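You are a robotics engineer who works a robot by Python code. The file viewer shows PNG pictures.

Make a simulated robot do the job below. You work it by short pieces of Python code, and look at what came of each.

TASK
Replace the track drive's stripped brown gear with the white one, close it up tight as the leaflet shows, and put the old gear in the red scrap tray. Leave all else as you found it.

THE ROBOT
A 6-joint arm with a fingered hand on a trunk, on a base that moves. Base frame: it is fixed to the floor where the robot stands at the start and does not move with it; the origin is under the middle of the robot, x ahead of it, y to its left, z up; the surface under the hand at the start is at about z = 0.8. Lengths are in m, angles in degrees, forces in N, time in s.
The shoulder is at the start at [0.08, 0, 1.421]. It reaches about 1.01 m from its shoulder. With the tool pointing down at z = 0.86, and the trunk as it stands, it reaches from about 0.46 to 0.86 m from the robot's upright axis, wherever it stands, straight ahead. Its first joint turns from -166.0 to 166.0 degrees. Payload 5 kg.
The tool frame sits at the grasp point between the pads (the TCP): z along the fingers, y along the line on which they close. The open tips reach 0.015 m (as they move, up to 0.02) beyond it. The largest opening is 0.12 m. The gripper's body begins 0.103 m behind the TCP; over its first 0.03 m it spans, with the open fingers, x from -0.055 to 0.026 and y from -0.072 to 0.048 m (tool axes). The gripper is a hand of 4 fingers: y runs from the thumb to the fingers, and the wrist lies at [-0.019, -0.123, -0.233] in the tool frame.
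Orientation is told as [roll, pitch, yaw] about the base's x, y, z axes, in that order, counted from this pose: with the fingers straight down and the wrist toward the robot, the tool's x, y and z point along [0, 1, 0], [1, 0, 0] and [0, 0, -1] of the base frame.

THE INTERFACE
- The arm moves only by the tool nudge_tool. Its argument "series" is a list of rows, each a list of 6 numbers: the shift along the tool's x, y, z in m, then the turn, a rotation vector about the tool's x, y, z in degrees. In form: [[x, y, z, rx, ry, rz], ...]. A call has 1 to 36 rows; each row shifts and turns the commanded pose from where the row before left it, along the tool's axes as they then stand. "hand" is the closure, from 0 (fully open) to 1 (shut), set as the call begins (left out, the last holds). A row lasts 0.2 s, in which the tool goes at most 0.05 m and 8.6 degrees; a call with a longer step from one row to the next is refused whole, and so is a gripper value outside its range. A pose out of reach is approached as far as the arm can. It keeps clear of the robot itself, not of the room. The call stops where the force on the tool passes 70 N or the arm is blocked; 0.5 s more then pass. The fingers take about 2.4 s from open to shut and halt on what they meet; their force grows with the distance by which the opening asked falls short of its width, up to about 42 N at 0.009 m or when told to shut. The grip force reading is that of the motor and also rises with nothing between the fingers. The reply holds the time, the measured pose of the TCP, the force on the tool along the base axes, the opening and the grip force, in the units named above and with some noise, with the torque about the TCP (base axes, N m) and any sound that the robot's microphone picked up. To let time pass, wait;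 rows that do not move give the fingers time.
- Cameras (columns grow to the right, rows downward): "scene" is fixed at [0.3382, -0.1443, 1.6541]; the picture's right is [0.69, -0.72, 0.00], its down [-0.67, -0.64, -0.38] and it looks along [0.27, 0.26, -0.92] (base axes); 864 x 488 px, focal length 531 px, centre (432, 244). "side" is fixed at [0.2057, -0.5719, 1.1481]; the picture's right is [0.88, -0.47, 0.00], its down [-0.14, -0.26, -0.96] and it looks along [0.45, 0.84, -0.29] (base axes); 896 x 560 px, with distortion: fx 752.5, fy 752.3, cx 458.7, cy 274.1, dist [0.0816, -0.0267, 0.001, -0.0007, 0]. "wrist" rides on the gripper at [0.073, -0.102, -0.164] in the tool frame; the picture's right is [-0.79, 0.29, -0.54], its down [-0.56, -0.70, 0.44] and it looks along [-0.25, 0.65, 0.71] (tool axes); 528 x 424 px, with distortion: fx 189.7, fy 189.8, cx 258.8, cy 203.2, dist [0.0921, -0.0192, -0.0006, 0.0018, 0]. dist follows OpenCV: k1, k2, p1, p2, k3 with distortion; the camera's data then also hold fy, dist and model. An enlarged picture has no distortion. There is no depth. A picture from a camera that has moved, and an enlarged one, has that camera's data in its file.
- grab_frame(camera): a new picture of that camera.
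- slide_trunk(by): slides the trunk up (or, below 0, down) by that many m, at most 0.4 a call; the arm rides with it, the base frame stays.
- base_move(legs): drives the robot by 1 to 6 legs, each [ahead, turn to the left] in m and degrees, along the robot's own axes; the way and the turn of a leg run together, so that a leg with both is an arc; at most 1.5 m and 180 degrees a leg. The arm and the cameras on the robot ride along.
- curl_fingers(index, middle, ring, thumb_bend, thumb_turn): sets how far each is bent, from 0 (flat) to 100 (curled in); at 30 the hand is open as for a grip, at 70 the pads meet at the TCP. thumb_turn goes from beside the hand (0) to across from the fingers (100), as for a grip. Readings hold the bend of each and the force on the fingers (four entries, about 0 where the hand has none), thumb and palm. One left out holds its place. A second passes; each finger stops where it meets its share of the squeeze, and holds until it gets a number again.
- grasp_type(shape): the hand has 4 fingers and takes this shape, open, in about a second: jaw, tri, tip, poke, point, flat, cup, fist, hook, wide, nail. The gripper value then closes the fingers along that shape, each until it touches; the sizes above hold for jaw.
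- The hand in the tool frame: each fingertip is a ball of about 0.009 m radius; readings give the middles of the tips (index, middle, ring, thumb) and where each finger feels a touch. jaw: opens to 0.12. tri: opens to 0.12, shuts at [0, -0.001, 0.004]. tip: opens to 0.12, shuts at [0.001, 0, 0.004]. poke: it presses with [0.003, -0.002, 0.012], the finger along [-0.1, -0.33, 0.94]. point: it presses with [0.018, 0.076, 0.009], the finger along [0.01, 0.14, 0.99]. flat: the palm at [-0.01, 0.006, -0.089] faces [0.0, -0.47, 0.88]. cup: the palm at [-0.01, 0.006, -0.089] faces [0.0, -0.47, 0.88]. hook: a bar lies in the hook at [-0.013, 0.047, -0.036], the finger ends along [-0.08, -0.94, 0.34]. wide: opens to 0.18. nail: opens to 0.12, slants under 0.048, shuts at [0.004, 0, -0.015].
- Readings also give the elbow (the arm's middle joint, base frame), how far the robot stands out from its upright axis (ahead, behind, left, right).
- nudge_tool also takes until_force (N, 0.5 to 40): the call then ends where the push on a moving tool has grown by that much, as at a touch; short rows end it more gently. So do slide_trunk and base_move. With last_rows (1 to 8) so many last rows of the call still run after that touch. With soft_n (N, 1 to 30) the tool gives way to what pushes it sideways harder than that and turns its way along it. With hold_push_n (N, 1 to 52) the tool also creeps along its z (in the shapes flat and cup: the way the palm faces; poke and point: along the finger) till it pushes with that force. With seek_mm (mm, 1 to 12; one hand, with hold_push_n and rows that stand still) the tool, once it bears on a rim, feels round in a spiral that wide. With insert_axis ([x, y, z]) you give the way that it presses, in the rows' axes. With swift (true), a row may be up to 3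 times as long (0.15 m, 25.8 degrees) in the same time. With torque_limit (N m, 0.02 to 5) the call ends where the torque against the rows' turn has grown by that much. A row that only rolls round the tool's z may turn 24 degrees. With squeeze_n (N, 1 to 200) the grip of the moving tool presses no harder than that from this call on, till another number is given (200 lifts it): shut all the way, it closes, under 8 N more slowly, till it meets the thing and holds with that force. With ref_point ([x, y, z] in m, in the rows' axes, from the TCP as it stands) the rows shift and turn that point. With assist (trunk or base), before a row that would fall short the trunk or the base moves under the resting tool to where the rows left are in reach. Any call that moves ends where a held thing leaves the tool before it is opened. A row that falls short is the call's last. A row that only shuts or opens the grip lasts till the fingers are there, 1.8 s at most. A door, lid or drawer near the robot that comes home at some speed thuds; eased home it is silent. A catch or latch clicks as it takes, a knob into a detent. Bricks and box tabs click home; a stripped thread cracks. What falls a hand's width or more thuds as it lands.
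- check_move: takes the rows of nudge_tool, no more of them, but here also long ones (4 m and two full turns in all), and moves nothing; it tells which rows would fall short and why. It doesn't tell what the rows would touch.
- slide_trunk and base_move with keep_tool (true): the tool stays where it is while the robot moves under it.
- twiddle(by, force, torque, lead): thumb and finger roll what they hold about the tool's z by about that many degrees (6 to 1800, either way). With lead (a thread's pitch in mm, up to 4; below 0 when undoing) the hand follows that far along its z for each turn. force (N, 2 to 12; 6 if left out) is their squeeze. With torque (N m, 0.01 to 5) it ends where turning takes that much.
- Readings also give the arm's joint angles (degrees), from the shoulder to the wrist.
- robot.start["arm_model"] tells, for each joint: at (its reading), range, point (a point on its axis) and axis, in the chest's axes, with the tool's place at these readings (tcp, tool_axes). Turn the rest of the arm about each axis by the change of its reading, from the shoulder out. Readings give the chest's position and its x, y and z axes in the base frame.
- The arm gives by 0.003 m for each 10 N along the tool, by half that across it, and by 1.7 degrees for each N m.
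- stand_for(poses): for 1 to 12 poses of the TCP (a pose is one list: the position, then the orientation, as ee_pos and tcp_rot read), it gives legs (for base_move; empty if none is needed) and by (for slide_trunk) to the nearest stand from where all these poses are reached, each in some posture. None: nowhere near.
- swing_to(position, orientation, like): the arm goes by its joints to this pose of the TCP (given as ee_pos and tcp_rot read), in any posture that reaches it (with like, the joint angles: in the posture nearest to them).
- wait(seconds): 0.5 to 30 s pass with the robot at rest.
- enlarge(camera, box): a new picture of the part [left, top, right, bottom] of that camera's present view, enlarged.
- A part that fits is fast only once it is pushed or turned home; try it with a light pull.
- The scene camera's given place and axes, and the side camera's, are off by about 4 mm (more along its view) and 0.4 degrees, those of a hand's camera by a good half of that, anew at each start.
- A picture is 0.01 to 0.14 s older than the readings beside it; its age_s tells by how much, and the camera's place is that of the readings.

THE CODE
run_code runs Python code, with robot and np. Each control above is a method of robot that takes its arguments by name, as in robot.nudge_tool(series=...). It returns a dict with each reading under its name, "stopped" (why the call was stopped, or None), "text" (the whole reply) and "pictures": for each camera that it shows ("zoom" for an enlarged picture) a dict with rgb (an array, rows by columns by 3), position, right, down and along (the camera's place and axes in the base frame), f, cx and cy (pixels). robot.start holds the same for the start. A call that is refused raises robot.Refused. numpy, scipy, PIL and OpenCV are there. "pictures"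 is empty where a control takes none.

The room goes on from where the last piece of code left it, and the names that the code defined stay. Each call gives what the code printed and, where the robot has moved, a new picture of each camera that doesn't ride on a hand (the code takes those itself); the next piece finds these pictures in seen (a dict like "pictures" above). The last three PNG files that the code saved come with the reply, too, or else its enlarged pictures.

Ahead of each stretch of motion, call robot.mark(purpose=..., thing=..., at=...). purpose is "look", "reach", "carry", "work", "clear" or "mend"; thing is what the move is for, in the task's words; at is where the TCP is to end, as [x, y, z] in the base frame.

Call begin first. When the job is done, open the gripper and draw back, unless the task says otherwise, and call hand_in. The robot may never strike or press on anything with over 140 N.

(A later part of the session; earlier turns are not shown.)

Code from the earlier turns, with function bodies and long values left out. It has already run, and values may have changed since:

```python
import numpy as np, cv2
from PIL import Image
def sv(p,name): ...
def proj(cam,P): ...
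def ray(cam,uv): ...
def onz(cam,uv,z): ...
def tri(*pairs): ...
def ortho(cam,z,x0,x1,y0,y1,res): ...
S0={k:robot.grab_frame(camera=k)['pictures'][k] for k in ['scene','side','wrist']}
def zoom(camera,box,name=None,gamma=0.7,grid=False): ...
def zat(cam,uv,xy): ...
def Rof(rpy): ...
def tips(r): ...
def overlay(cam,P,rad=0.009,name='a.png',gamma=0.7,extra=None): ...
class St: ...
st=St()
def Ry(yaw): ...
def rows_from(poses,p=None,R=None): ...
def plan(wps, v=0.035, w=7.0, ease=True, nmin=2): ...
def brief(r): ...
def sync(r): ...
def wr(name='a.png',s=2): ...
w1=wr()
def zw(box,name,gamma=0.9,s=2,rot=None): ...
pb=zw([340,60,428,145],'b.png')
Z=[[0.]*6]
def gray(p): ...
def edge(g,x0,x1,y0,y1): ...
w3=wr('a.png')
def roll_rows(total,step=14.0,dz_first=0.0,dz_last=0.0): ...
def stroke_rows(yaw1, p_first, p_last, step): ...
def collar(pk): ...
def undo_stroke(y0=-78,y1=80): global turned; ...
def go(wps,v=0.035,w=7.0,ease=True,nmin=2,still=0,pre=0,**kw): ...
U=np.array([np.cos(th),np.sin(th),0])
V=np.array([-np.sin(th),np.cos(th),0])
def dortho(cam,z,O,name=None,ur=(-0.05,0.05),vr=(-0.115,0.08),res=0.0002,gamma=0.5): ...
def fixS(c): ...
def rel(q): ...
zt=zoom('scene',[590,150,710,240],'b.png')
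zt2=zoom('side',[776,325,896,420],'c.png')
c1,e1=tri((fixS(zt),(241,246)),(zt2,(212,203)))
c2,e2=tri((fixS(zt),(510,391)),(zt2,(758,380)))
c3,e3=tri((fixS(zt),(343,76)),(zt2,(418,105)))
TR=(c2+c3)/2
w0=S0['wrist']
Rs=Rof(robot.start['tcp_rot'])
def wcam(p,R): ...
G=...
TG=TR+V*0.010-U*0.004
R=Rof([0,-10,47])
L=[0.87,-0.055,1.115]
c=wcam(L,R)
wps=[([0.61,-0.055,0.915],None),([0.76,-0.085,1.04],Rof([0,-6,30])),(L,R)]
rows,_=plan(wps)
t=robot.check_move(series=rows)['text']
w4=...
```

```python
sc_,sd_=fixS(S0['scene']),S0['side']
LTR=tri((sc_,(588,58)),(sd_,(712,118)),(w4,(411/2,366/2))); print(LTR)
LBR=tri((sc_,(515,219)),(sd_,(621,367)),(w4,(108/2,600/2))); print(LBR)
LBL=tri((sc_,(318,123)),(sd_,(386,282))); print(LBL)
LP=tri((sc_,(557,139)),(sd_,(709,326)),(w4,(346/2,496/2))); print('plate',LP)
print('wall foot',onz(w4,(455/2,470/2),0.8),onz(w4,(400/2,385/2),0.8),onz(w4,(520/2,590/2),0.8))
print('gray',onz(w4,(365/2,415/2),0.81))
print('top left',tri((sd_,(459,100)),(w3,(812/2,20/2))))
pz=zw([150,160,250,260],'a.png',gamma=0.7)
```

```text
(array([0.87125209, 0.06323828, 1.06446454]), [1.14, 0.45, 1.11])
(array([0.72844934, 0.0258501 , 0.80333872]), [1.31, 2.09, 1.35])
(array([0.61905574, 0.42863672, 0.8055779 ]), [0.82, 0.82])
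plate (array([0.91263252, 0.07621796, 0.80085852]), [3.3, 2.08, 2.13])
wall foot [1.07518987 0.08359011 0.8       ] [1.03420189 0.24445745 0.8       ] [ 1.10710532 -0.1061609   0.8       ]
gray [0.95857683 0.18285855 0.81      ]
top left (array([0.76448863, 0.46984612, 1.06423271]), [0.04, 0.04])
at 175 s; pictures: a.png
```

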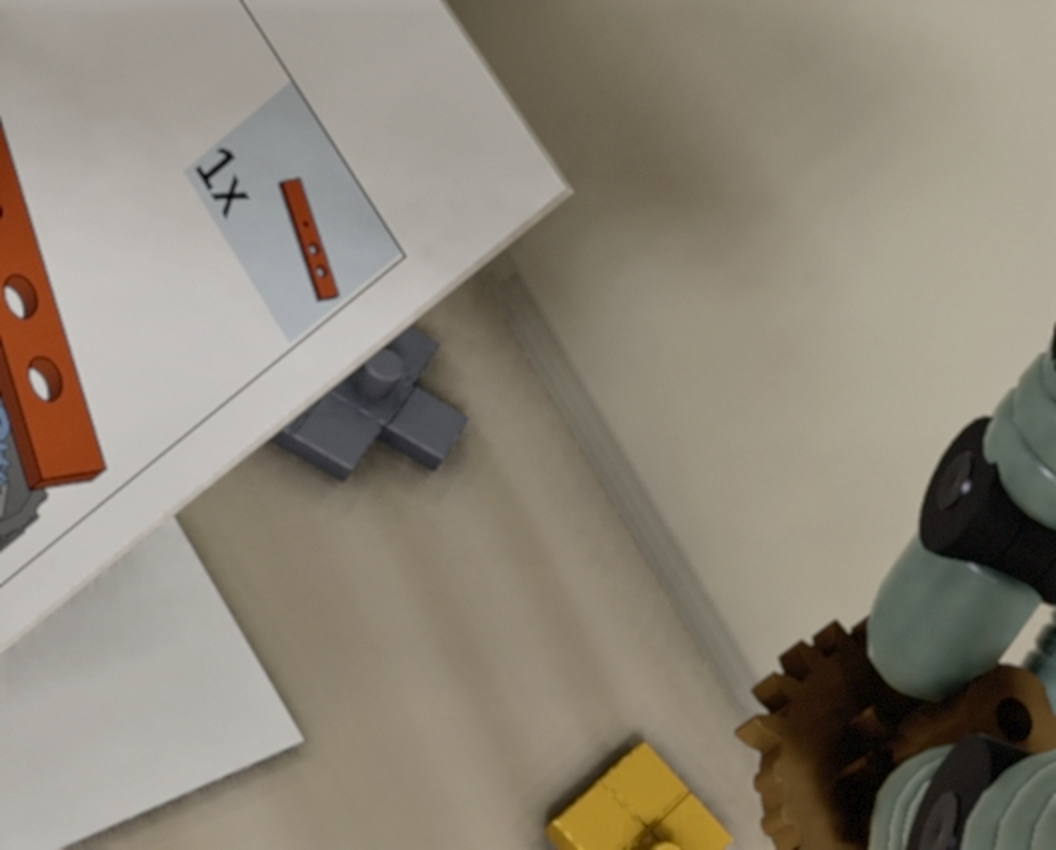

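```python
for uv in [(765,620),(768,840),(640,300),(690,290),(740,305)]:
    print(uv,onz(w1,(uv[0]/2,uv[1]/2),0.0).round(2))
for uv in [(715,155),(800,278),(702,175)]:
    print(uv,onz(w1,(uv[0]/2,uv[1]/2),0.8).round(2))
def pano(cam,az0=180,az1=-180,el0=25,el1=-75,res=0.3):
    az=np.radians(np.arange(az0,az1,-res)); el=np.radians(np.arange(el0,el1,-res))
    E,A=np.meshgrid(el,az,indexing='ij')
    D=np.stack([np.cos(E)*np.cos(A),np.cos(E)*np.sin(A),np.sin(E)],-1).reshape(-1,3)
    uv=proj(cam,cam['position']+D).reshape(E.shape+(2,)).astype(np.float32)
    im=cv2.remap(cam['rgb'],uv[...,0],uv[...,1],cv2.INTER_CUBIC)
    for a_ in range(int(az1),int(az0)+1,30):
        cv2.putText(im,str(a_),(int((az0-a_)/res)-10,12),0,0.4,(255,0,0),1)
    return im
Image.fromarray(np.vstack([pano(w1),pano(w3),pano(S0['wrist'])])).save('a.png')
Image.fromarray(pb['rgb']).rotate(48,Image.BICUBIC,expand=True).crop((60,200,660,480)).resize((1800,840),Image.LANCZOS).save('b.png')
```

```text
(765, 620) [-0.82 -1.35  0.  ]
(768, 840) [-0.93 -0.64  0.  ]
(640, 300) [ 0.67 -2.51  0.  ]
(690, 290) [ 0.5  -3.37  0.  ]
(740, 305) [ 0.07 -4.15  0.  ]
(715, 155) [ 0.94 -2.11  0.8 ]
(800, 278) [ 0.31 -1.86  0.8 ]
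(702, 175) [ 0.85 -1.65  0.8 ]
at 175 s; pictures: a.png, b.png
```

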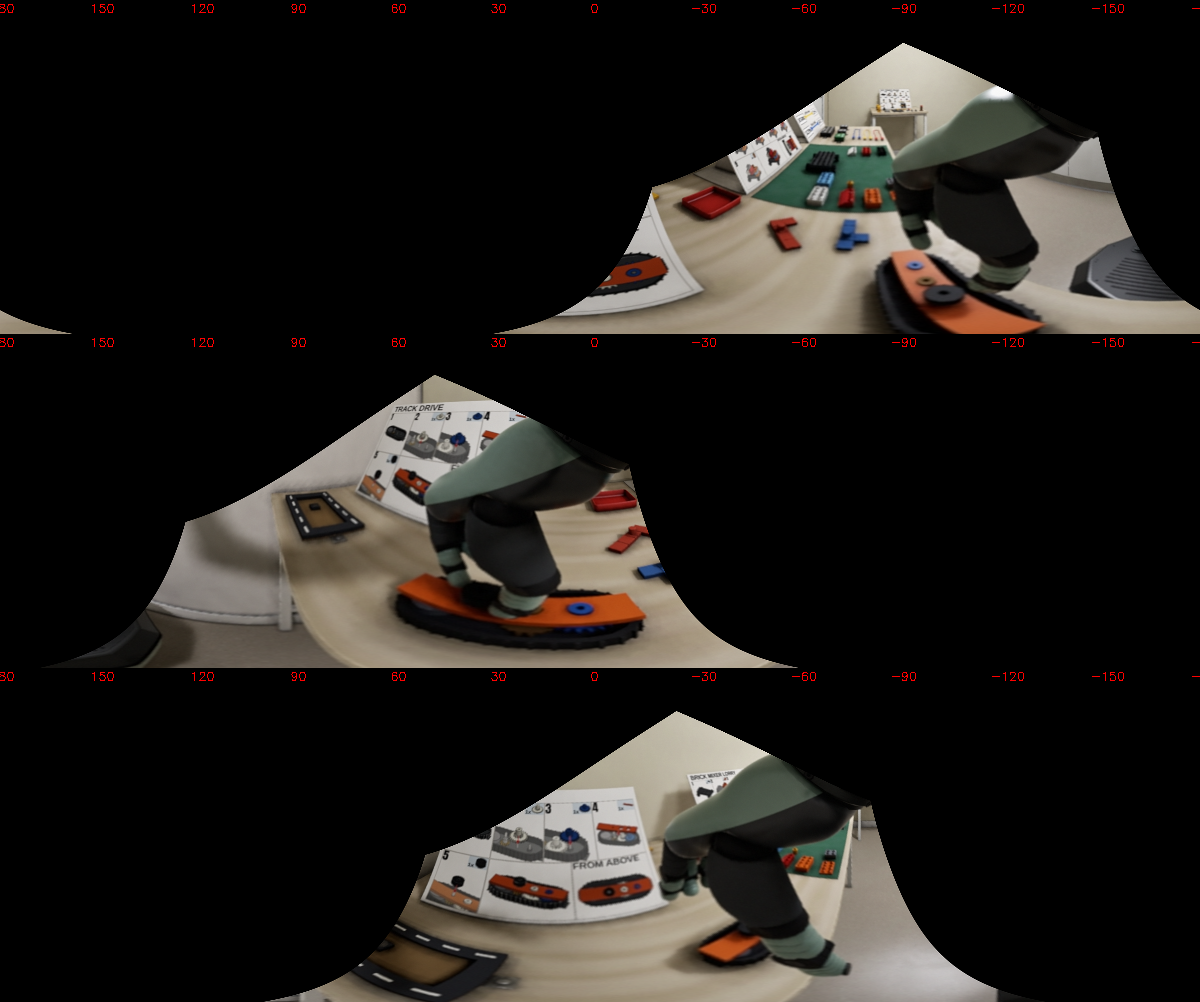

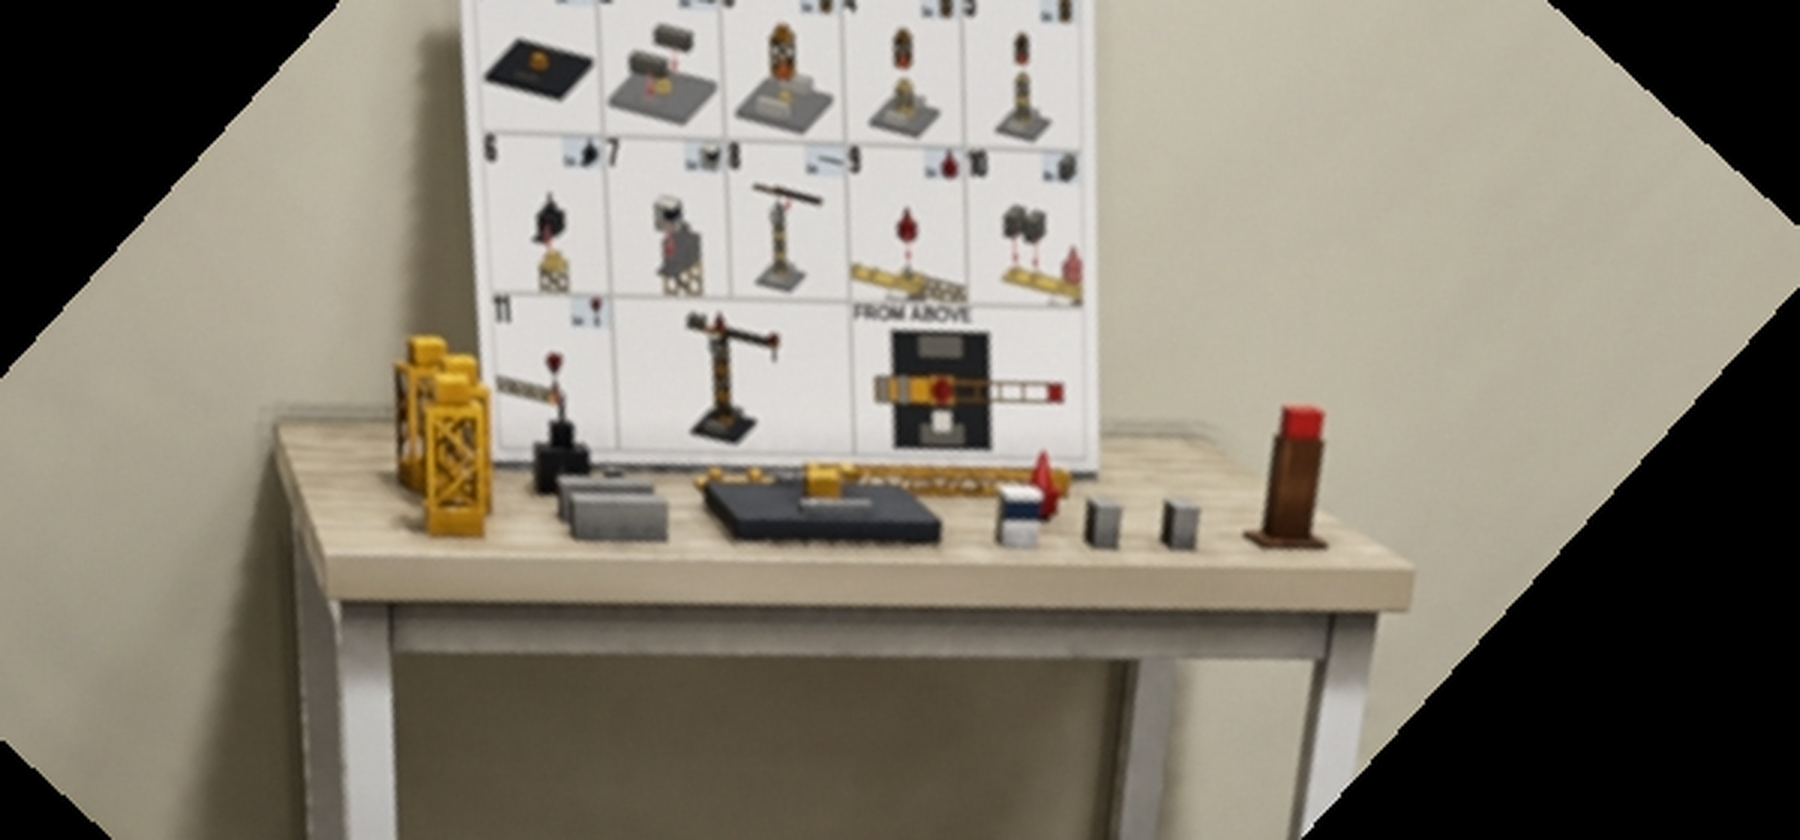

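```python
Rt=Rof([0,-6,8])
robot.mark(purpose='carry',thing='stripped brown gear to the red scrap tray',at=[TG[0]-0.003,TG[1],0.836])
wps=[([TG[0]-0.003,TG[1],1.09],Rt)]
rows,_=plan(wps); print(robot.check_move(series=rows)['text'].split('\n')[0])
r=go(wps,v=0.03)
w5=wr('a.png')
r=robot.slide_trunk(by=-0.21); brief(r); st.p=st.p+np.array([0,0,-0.21]); st.last=r; print(r['chest position'],r['elbow'],r['joint angles'])
w6=wr('b.png')
rows,_=plan([([TG[0]-0.003,TG[1],0.83],None)]); print(robot.check_move(series=rows)['text'])
p=zoom('side',[756,270,896,420],'c.png')
```

```text
every row is in reach
t 177.1 pos [0.9174, -0.1067, 1.0891] rot [0.1, -6.1, 7.6] F [-0.9, -0.3, -0.7] T [0.04, -0.05, 0.0] w 0.005 gf 5.0 ff [1.0, 4.2, 0.0, 0.1, 4.2, 0.0] stopped None
    touch: [[0.0046, 0.0035, 0.004], [-0.0062, 0.0054, 0.0053], -, [0.0011, -0.0067, 0.0038]] | joints allow a turn about the tool's z of: [70.0, -20.0]
    cmd [ 0.9169 -0.1045  1.09  ] err mm [ 0.5 -2.2 -0.9]
t 180.4 pos [0.9187, -0.1056, 0.8802] rot [0.0, -6.1, 7.7] F [0.6, 0.8, -0.1] T [-0.01, 0.03, 0.02] w 0.004 gf 5.6 ff [1.4, 4.5, 0.0, 0.1, 4.6, 0.0] stopped None
    touch: [[0.005, 0.0037, 0.0051], [-0.0071, 0.0054, 0.0058], -, [-0.0002, -0.0073, 0.004]]
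[0.0007, -0.0002, 1.2119] [0.4465, -0.0769, 1.0413] [11.8, 60.2, 0.0, 45.9, 14.6, -65.3, -20.6]
every row is in reach
fingertips at the last pose, as now bent (base frame): [[0.924, -0.094, 0.826], [0.93, -0.116, 0.825], [0.908, -0.14, 0.905], [0.903, -0.108, 0.826]]
at 180 s; pictures: scene, side, a.png, b.png, c.png
```

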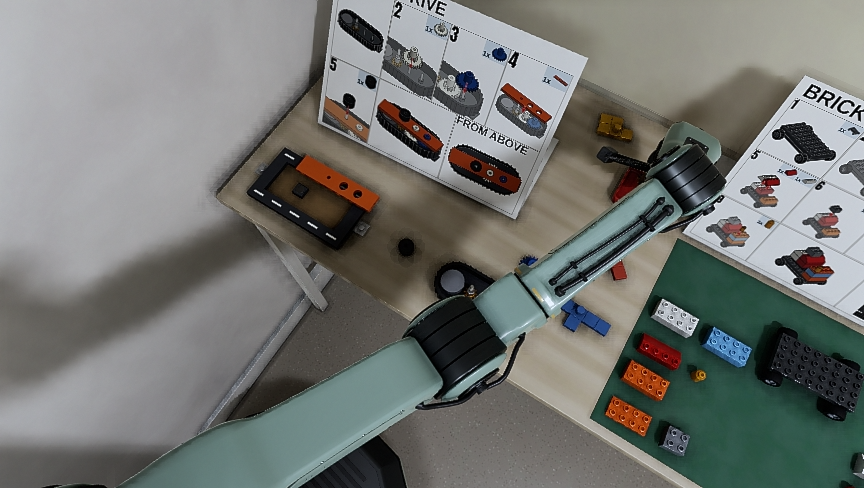

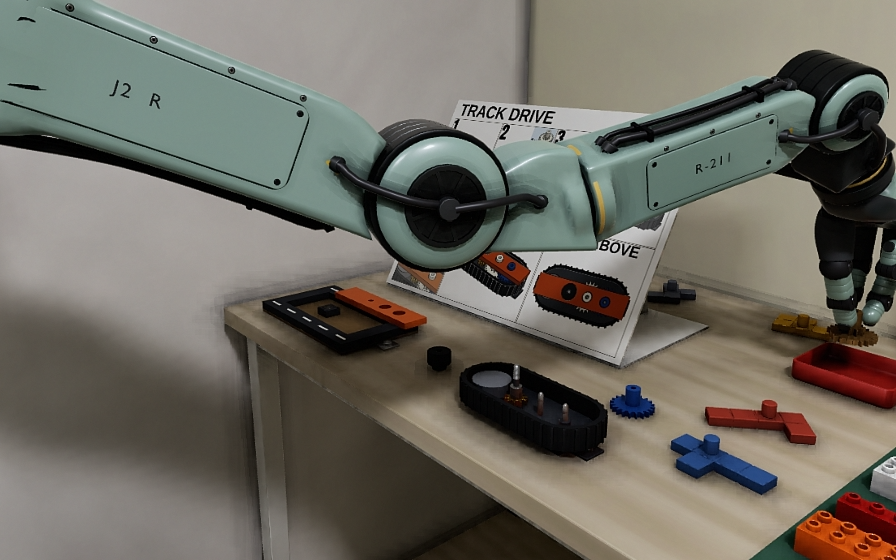

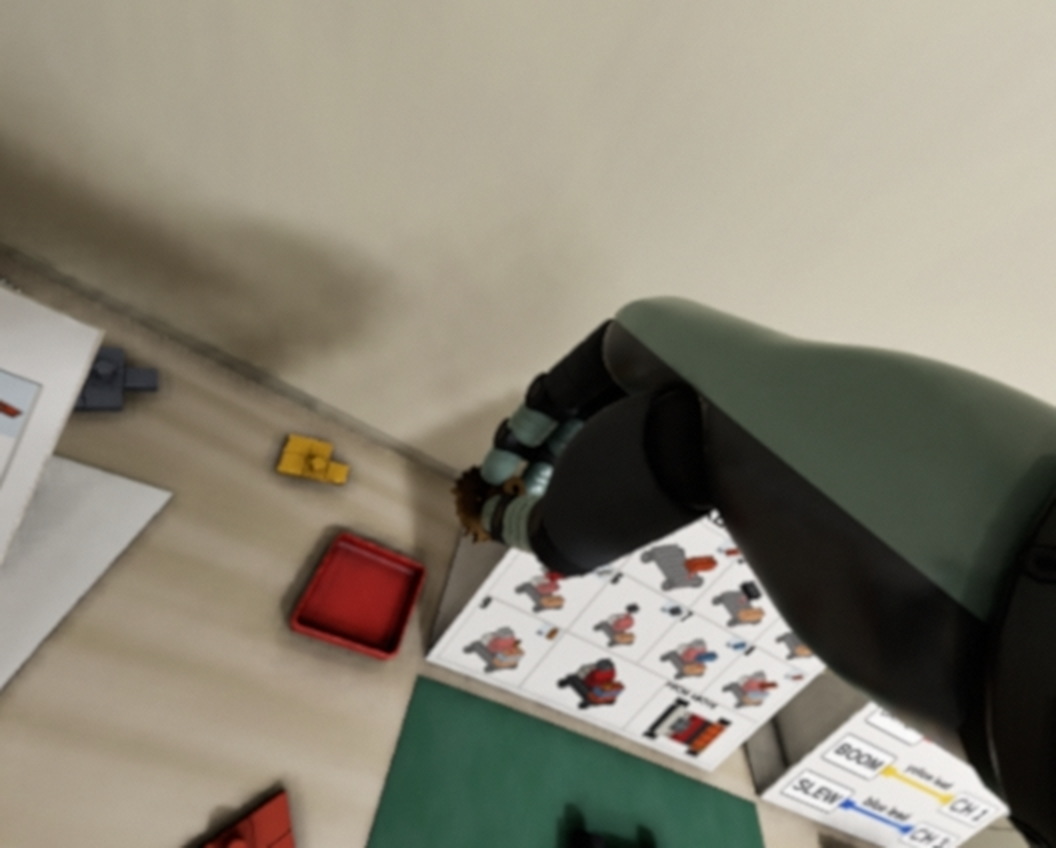

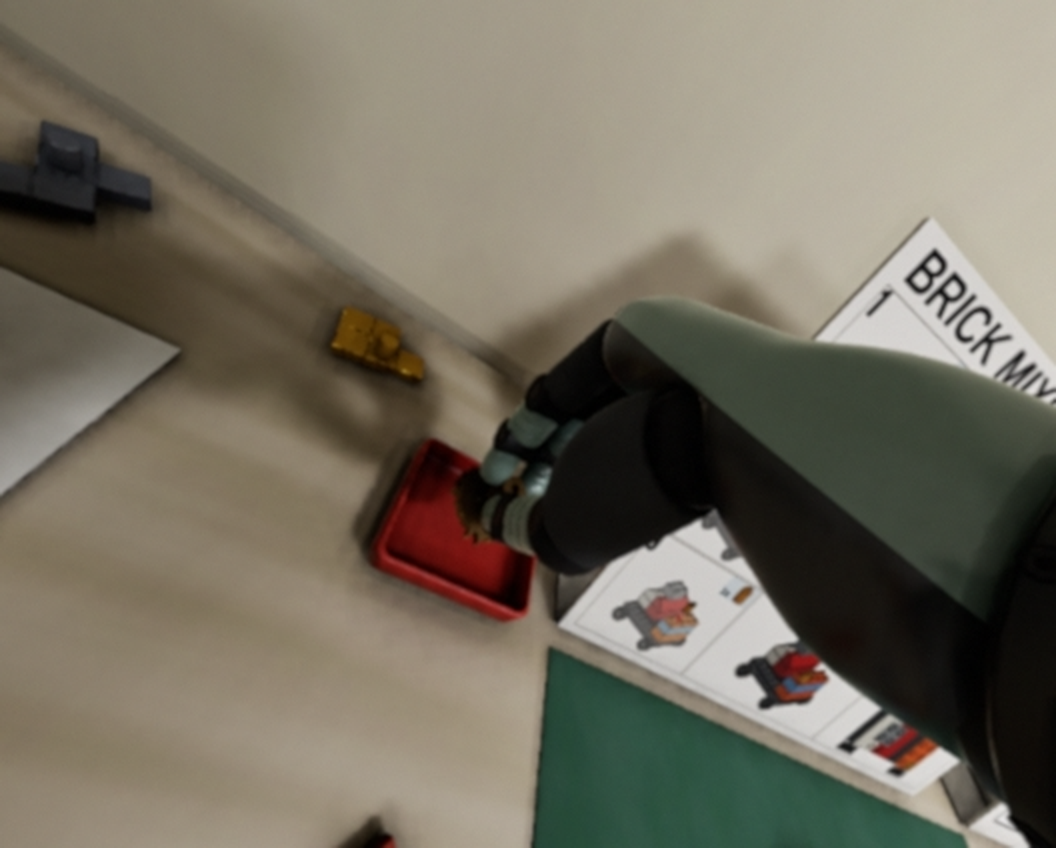

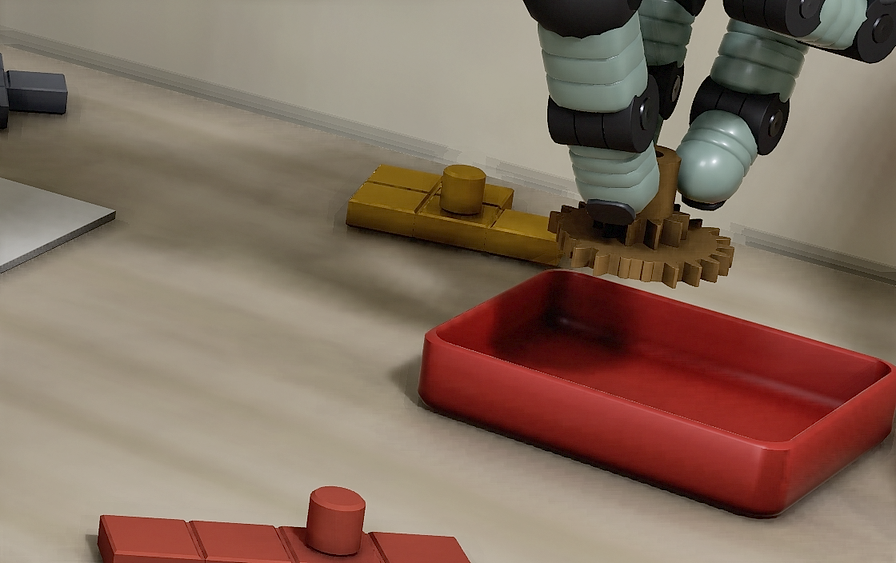

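```python
tx,ty=TG[0]+0.002,TG[1]-0.003
r=go([([tx,ty,0.862],None),([tx,ty,0.846],None)],v=0.012,until_force=3)
if not r['stopped']:
    r=go([([tx,ty,0.830],None)],v=0.002,ease=False,until_force=1.5)
p=zoom('side',[756,290,896,420],'a.png')
```

```text
t 182.2 pos [0.9234, -0.1098, 0.8445] rot [0.1, -6.1, 7.7] F [-0.1, -0.1, 0.2] T [0.02, 0.0, -0.01] w 0.004 gf 5.6 ff [1.3, 4.6, 0.0, 0.0, 4.5, 0.1] stopped None
    touch: [[0.0049, 0.0034, 0.005], [-0.0077, 0.005, 0.0054], -, [0.0007, -0.0076, 0.0039]] | joints allow a turn about the tool's z of: [60.0, -10.0]
    cmd [ 0.9219 -0.1075  0.846 ] err mm [ 1.5 -2.3 -1.5]
t 184.4 pos [0.9217, -0.1079, 0.8341] rot [0.1, -6.1, 7.7] F [0.5, 0.9, 1.2] T [0.02, 0.01, 0.02] w 0.0053 gf 5.2 ff [2.3, 5.8, 0.1, 0.1, 5.4, 0.1] stopped stopped in row 9: the force on the tool changed by as much as was asked; the commanded pose now lies on the row's line, as far along as the tool got
    touch: [[0.0058, 0.0042, 0.0044], [-0.0061, 0.0037, 0.0047], -, [-0.0002, -0.0072, 0.0037]] | joints allow a turn about the tool's z of: [60.0, -10.0] | stopped in row 9: the force on the tool changed by as much as was asked; the commanded pose now lies on the row's line, as far along as the tool got
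    cmd [ 0.9219 -0.1075  0.8341] err mm [-0.2 -0.4  0. ]
at 184 s; pictures: scene, side, a.png
```

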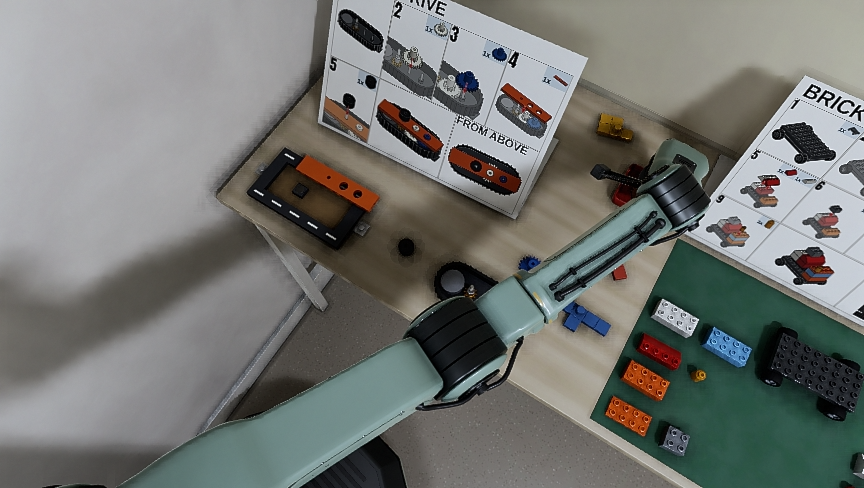

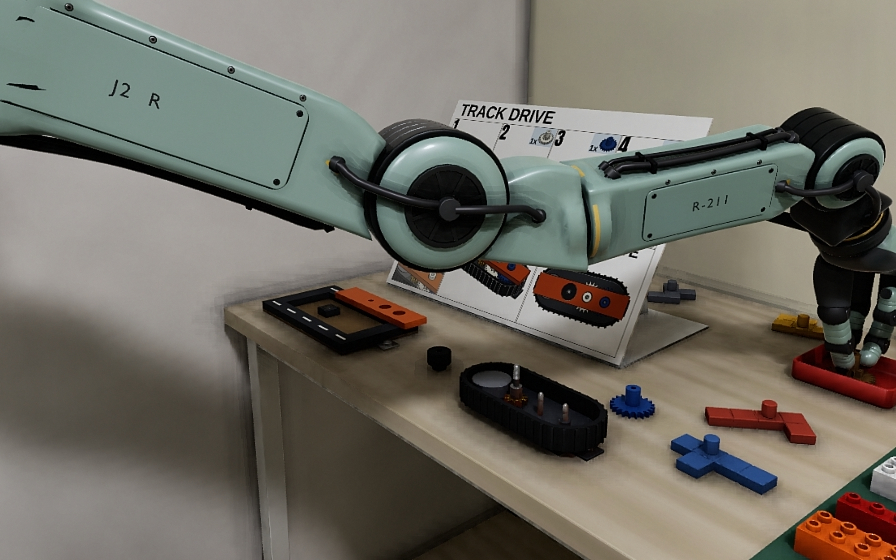

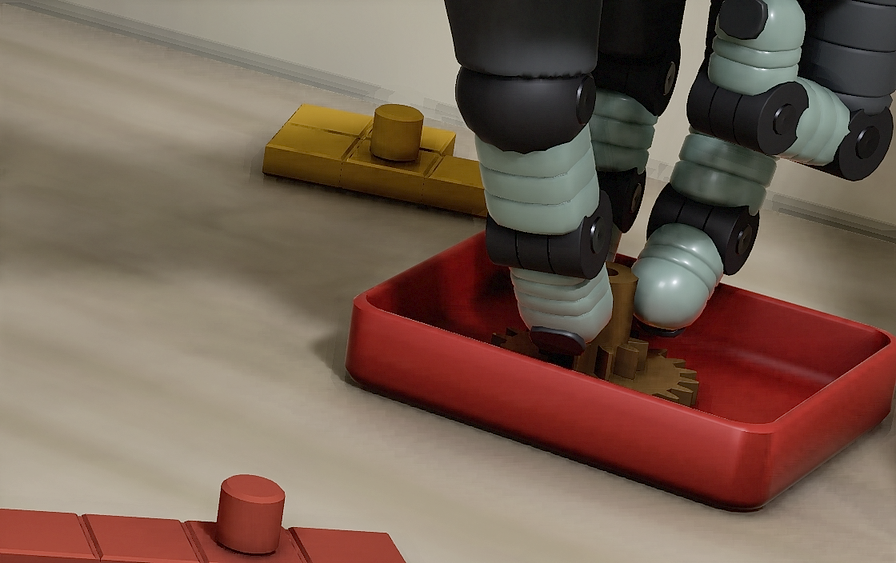

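```python
robot.mark(purpose='clear',thing='stripped brown gear in the red scrap tray',at=[tx-0.01,ty,1.08])
r=robot.nudge_tool(series=Z*2,hand=0.81); brief(r)
r=go([([tx,ty,0.858],None),([tx-0.01,ty,0.875],None)],v=0.02)
r=robot.slide_trunk(by=0.21); brief(r); st.p=st.p+np.array([0,0,0.21]); st.last=r; print(r['chest position'])
w7=wr('a.png')
mask=np.ones((424,528),np.uint8)
cv2.fillPoly(mask,[np.array([[235,275],[245,215],[305,150],[335,145],[528,195],[528,424],[490,385],[400,325],[360,262],[290,310]])],0)
def cover(c,P):
    uv=proj(c,P); ok=(uv[:,0]>3)&(uv[:,0]<524)&(uv[:,1]>3)&(uv[:,1]<420)
    i=np.clip(uv,0,[527,423]).astype(int); return ok&(mask[i[:,1],i[:,0]]>0)
PT=np.array([[x,y,0.9] for x in (-1.3,-1.0) for y in np.arange(-2.4,0.2,0.2)]+[[x,-2.3,0.85] for x in np.arange(-0.8,0.4,0.2)])
res=[]
for pos in ([0.45,-0.45,1.2],[0.35,-0.5,1.25],[0.25,-0.55,1.25]):
  for yaw in range(-60,-181,-15):
    for pit in (0,-15,-30,-45):
      for rol in (-30,0,30):
        R=Rof([rol,pit,yaw]); res.append((cover(wcam(pos,R),PT).mean(),pos,rol,pit,yaw))
res.sort(key=lambda t:(-round(t[0],2),-t[4]))
n=0
for cv_,pos,rol,pit,yaw in res[:60]:
    rows,_=plan([([0.72,-0.25,1.17],Rof([0,-10,-25])),(pos,Rof([rol,pit,yaw]))],v=0.04,w=7.5)
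    if len(rows)>36: continue
    t=robot.check_move(series=rows)['text'].split('\n')[0]
    if t.startswith('every'): print(round(cv_,2),pos,rol,pit,yaw,len(rows)); n+=1
    if n>10: break
```

```text
t 186.2 pos [0.9219, -0.1079, 0.8337] rot [0.1, -6.1, 7.7] F [-0.9, -0.4, 0.5] T [0.0, 0.01, 0.01] w 0.024 gf 0.1 ff [0.0, 0.1, 0.0, 0.0, 0.0, 0.0] stopped None
    mean force: [0.07, -0.05, 0.75] | joints allow a turn about the tool's z of: [60.0, -10.0]
t 187.1 pos [0.9137, -0.1101, 0.875] rot [0.0, -6.3, 7.6] F [-0.2, -0.2, 0.1] T [0.01, 0.01, 0.02] w 0.024 gf 0.1 ff [0.0, 0.0, 0.0, 0.0, 0.0, 0.0] stopped None
    joints allow a turn about the tool's z of: [70.0, -20.0]
    cmd [ 0.9119 -0.1075  0.875 ] err mm [ 1.8 -2.6  0. ]
t 190.1 pos [0.9137, -0.1095, 1.0842] rot [0.1, -6.1, 7.7] F [0.4, -0.6, 0.3] T [0.01, 0.03, 0.02] w 0.024 gf 0.2 ff [0.1, 0.0, 0.1, 0.0, 0.0, 0.1] stopped None
[-0.0017, 0.0001, 1.4188]
0.94 [0.45, -0.45, 1.2] -30 -45 -120 28
0.94 [0.35, -0.5, 1.25] -30 -45 -120 28
0.91 [0.25, -0.55, 1.25] -30 -45 -120 28
0.88 [0.35, -0.5, 1.25] -30 -45 -105 25
0.88 [0.25, -0.55, 1.25] -30 -45 -105 26
0.85 [0.25, -0.55, 1.25] -30 -45 -135 30
0.82 [0.45, -0.45, 1.2] -30 -45 -105 25
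0.73 [0.25, -0.55, 1.25] -30 -30 -120 27
0.73 [0.45, -0.45, 1.2] 0 -45 -135 27
0.7 [0.35, -0.5, 1.25] -30 -45 -90 23
0.7 [0.25, -0.55, 1.25] -30 -45 -90 26
at 190 s; pictures: scene, side, a.png
```

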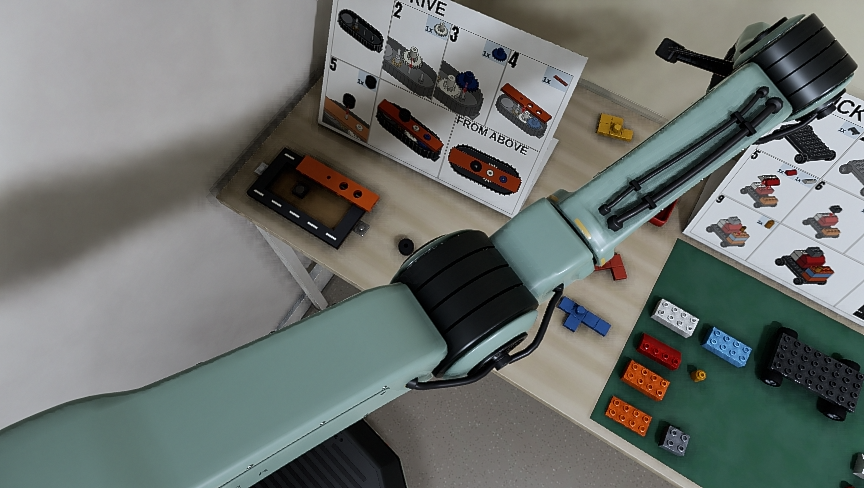

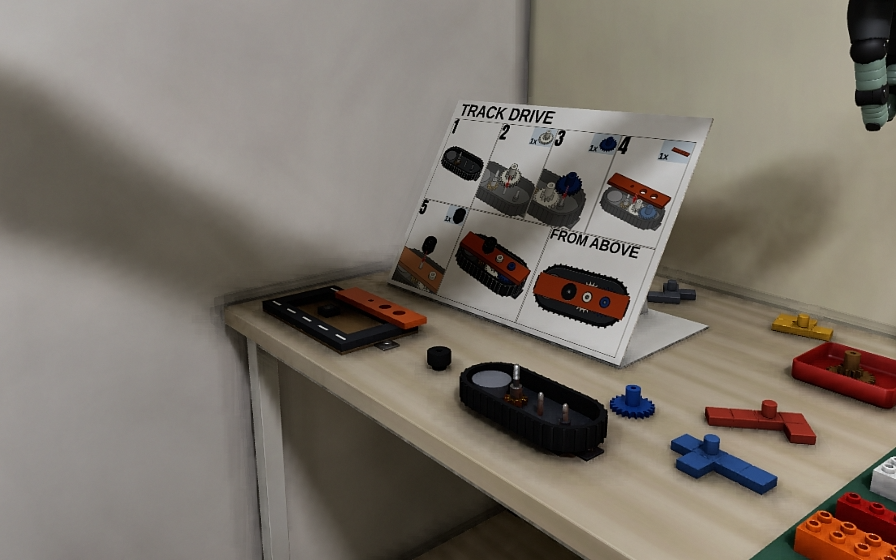

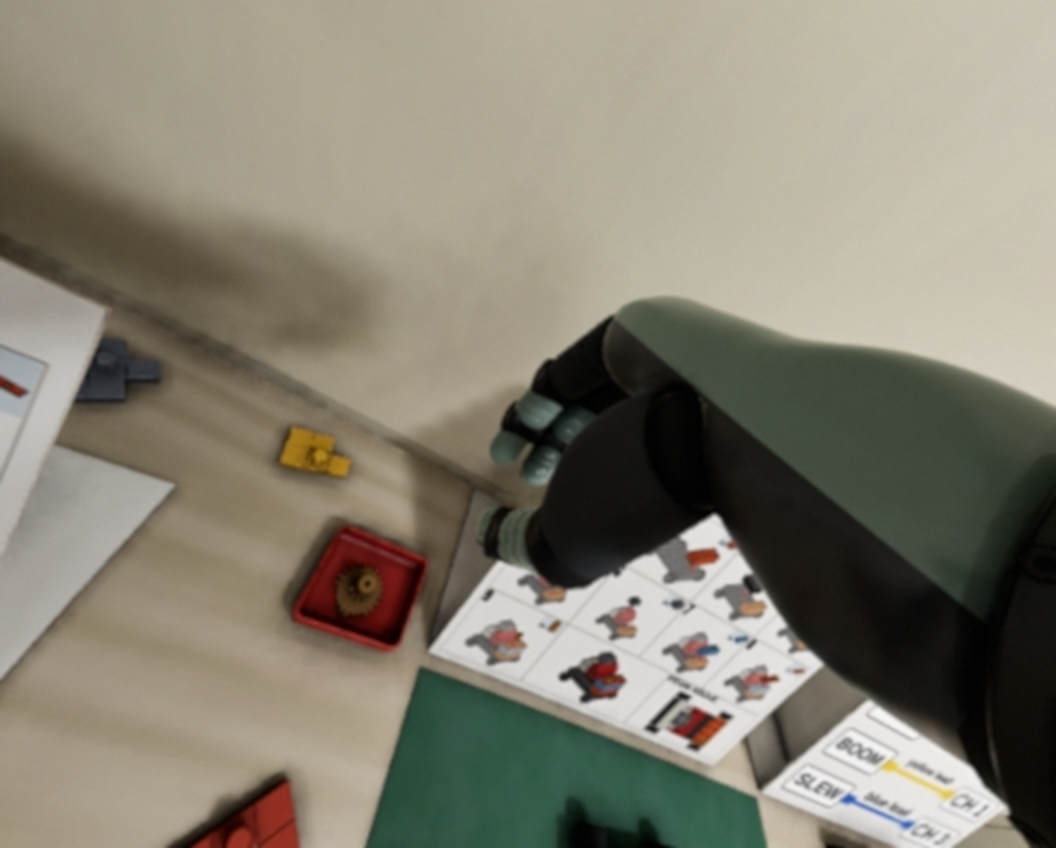

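```python
robot.mark(purpose='look',thing='white gear',at=[0.45,-0.45,1.2])
r=go([([0.72,-0.25,1.17],Rof([0,-10,-25])),([0.45,-0.45,1.2],Rof([-30,-45,-120]))],v=0.04,w=7.5)
print(r['joint angles'],r['elbow'])
w8=wr('a.png'); Image.fromarray(pano(w8,az0=-30,az1=-240,el0=50,el1=-60,res=0.16)).save('b.png')
```

```text
t 196.0 pos [0.448, -0.45, 1.2008] rot [-30.5, -45.3, -119.4] F [1.0, 0.9, 0.7] T [0.05, 0.0, -0.01] w 0.024 gf 0.0 ff [0.1, 0.0, 0.1, 0.0, 0.0, 0.1] stopped None
    joints allow a turn about the tool's z of: [0.0, -80.0]
    cmd [ 0.45 -0.45  1.2 ] err mm [-2.   0.   0.8]
[27.2, 45.2, 0.0, 68.7, -97.9, -115.0, 44.2] [0.3618, -0.1473, 1.1583]
at 196 s; pictures: scene, side, a.png, b.png
```

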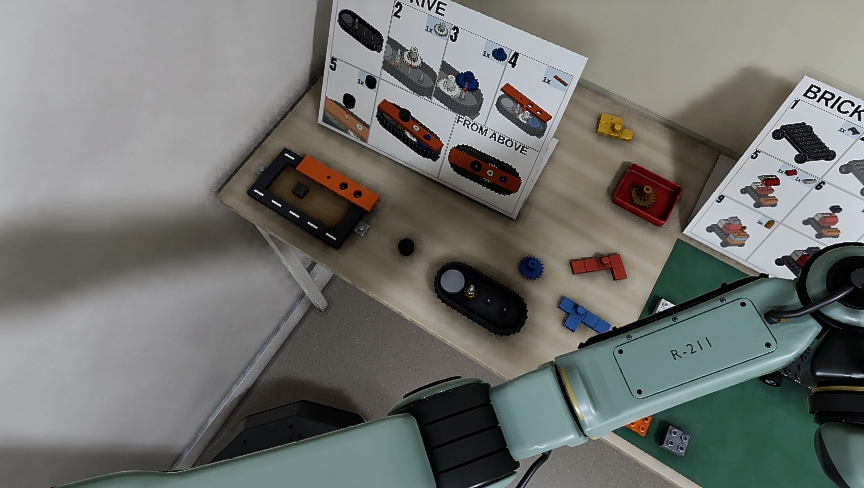

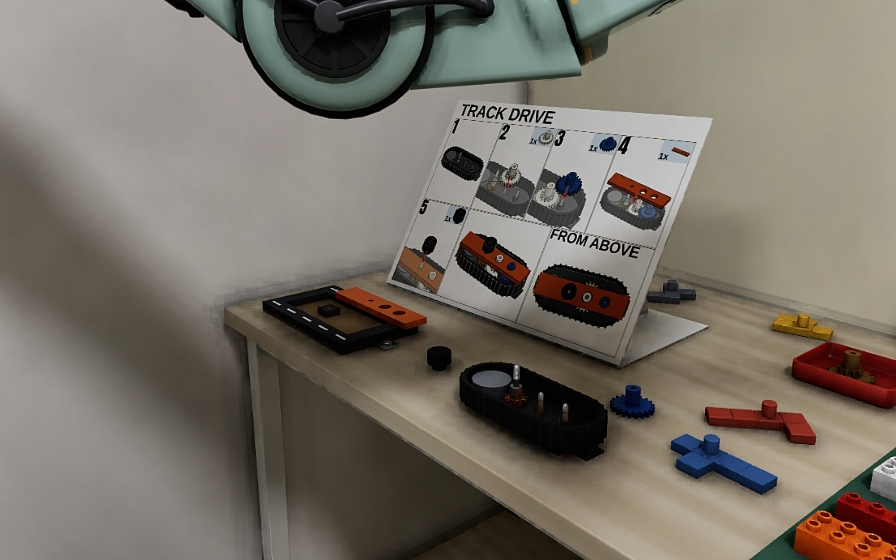

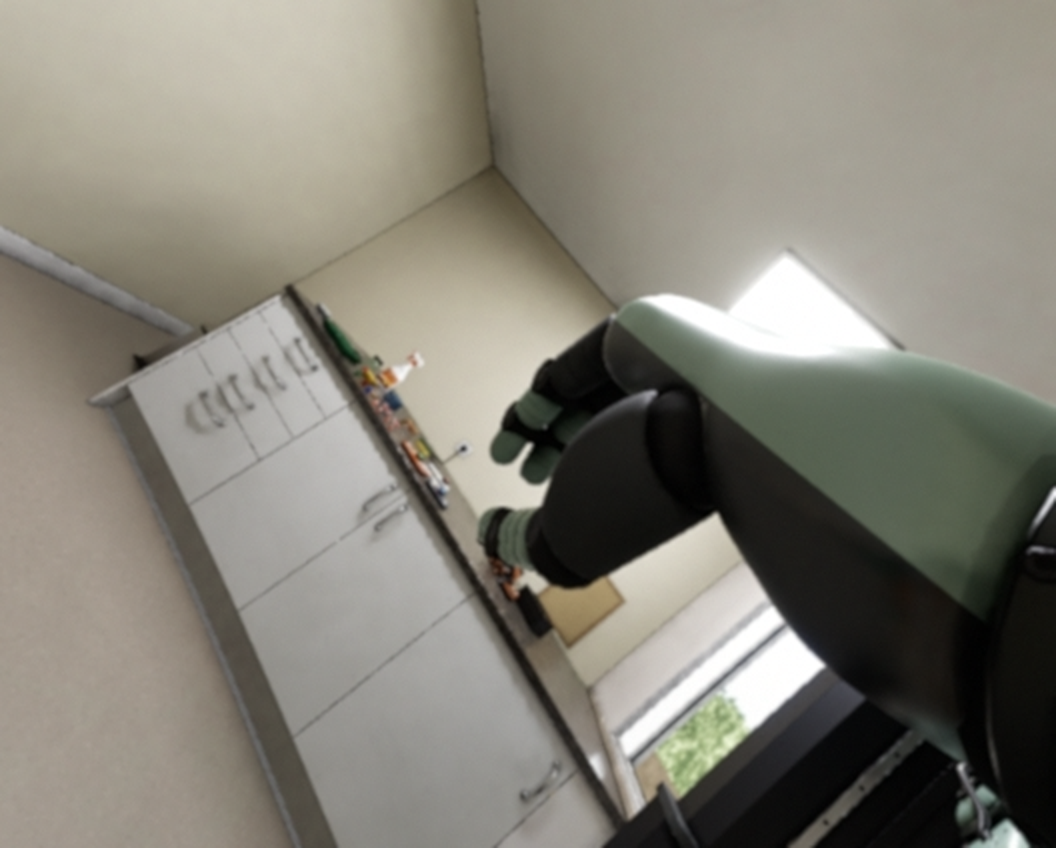

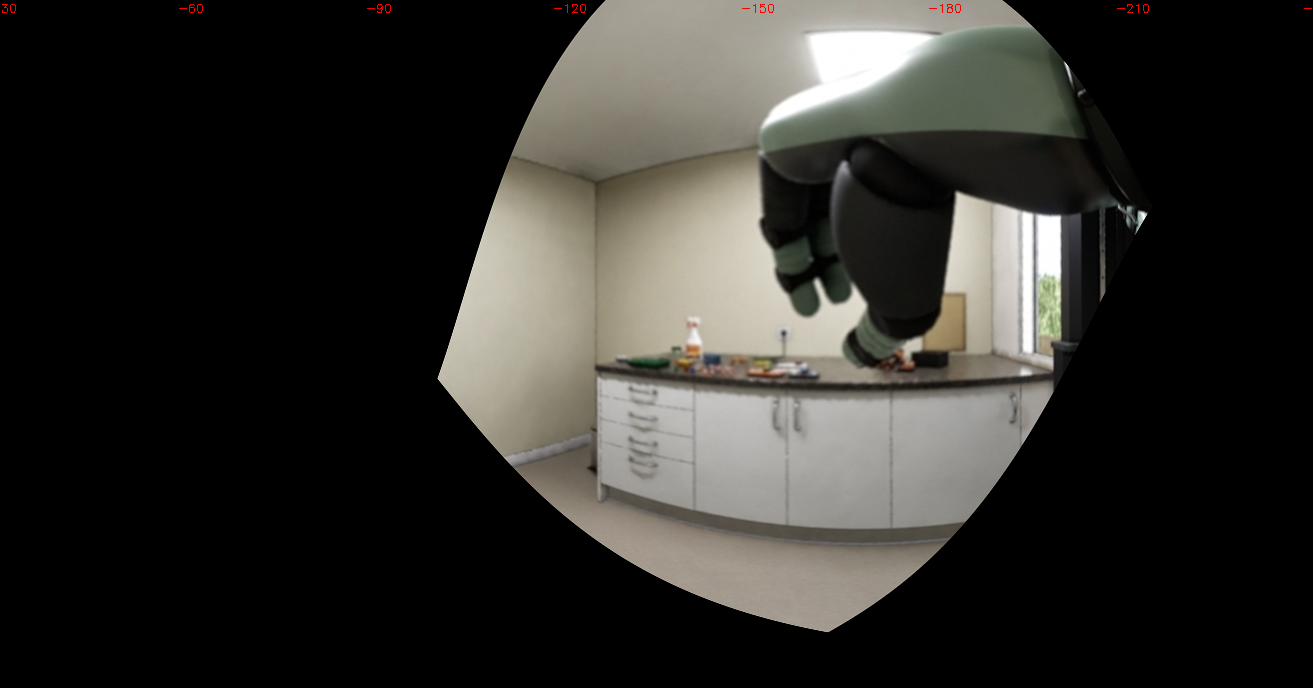

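```python
def level(cam,az,el,hf=13,vf=5,W=1500):
    a_,e_=np.radians([az,el]); al=np.array([np.cos(e_)*np.cos(a_),np.cos(e_)*np.sin(a_),np.sin(e_)]); ri=np.array([np.sin(a_),-np.cos(a_),0]); dn=np.cross(al,ri)
    f=W/2/np.tan(np.radians(hf)); H=int(2*f*np.tan(np.radians(vf)))
    X,Y=np.meshgrid((np.arange(W)-W/2)/f,(np.arange(H)-H/2)/f)
    D=al+X[...,None]*ri+Y[...,None]*dn
    uv=proj(cam,cam['position']+D.reshape(-1,3)).reshape(H,W,2).astype(np.float32)
    return dict(rgb=cv2.remap(cam['rgb'],uv[...,0],uv[...,1],cv2.INTER_LANCZOS4),position=cam['position'],right=ri,down=dn,along=al,f=f,cx=W/2,cy=H/2)
def wlook(az,el,name,hf=11,vf=5,half=40):
    w=robot.grab_frame(camera='wrist')['pictures']['wrist']
    a_,e_=np.radians([az,el]); u,v=proj(w,w['position']+np.array([np.cos(e_)*np.cos(a_),np.cos(e_)*np.sin(a_),np.sin(e_)]))[0]
    box=[max(0,u-half*1.24),max(0,v-half),min(528,u+half*1.24),min(424,v+half)]
    p=robot.enlarge(camera='wrist',box=[int(round(b)) for b in box])['pictures']['zoom']
    c=level(p,az,el,hf,vf); Image.fromarray((255*(c['rgb']/255.)**0.85).astype(np.uint8)).save(name); return c
la=wlook(-135,-7.5,'a.png',half=36); lb=wlook(-153,-8.5,'b.png',half=36); lc=wlook(-177,-8,'c.png',hf=14,half=48)
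```

```text
at 196 s; pictures: a.png, b.png, c.png
```

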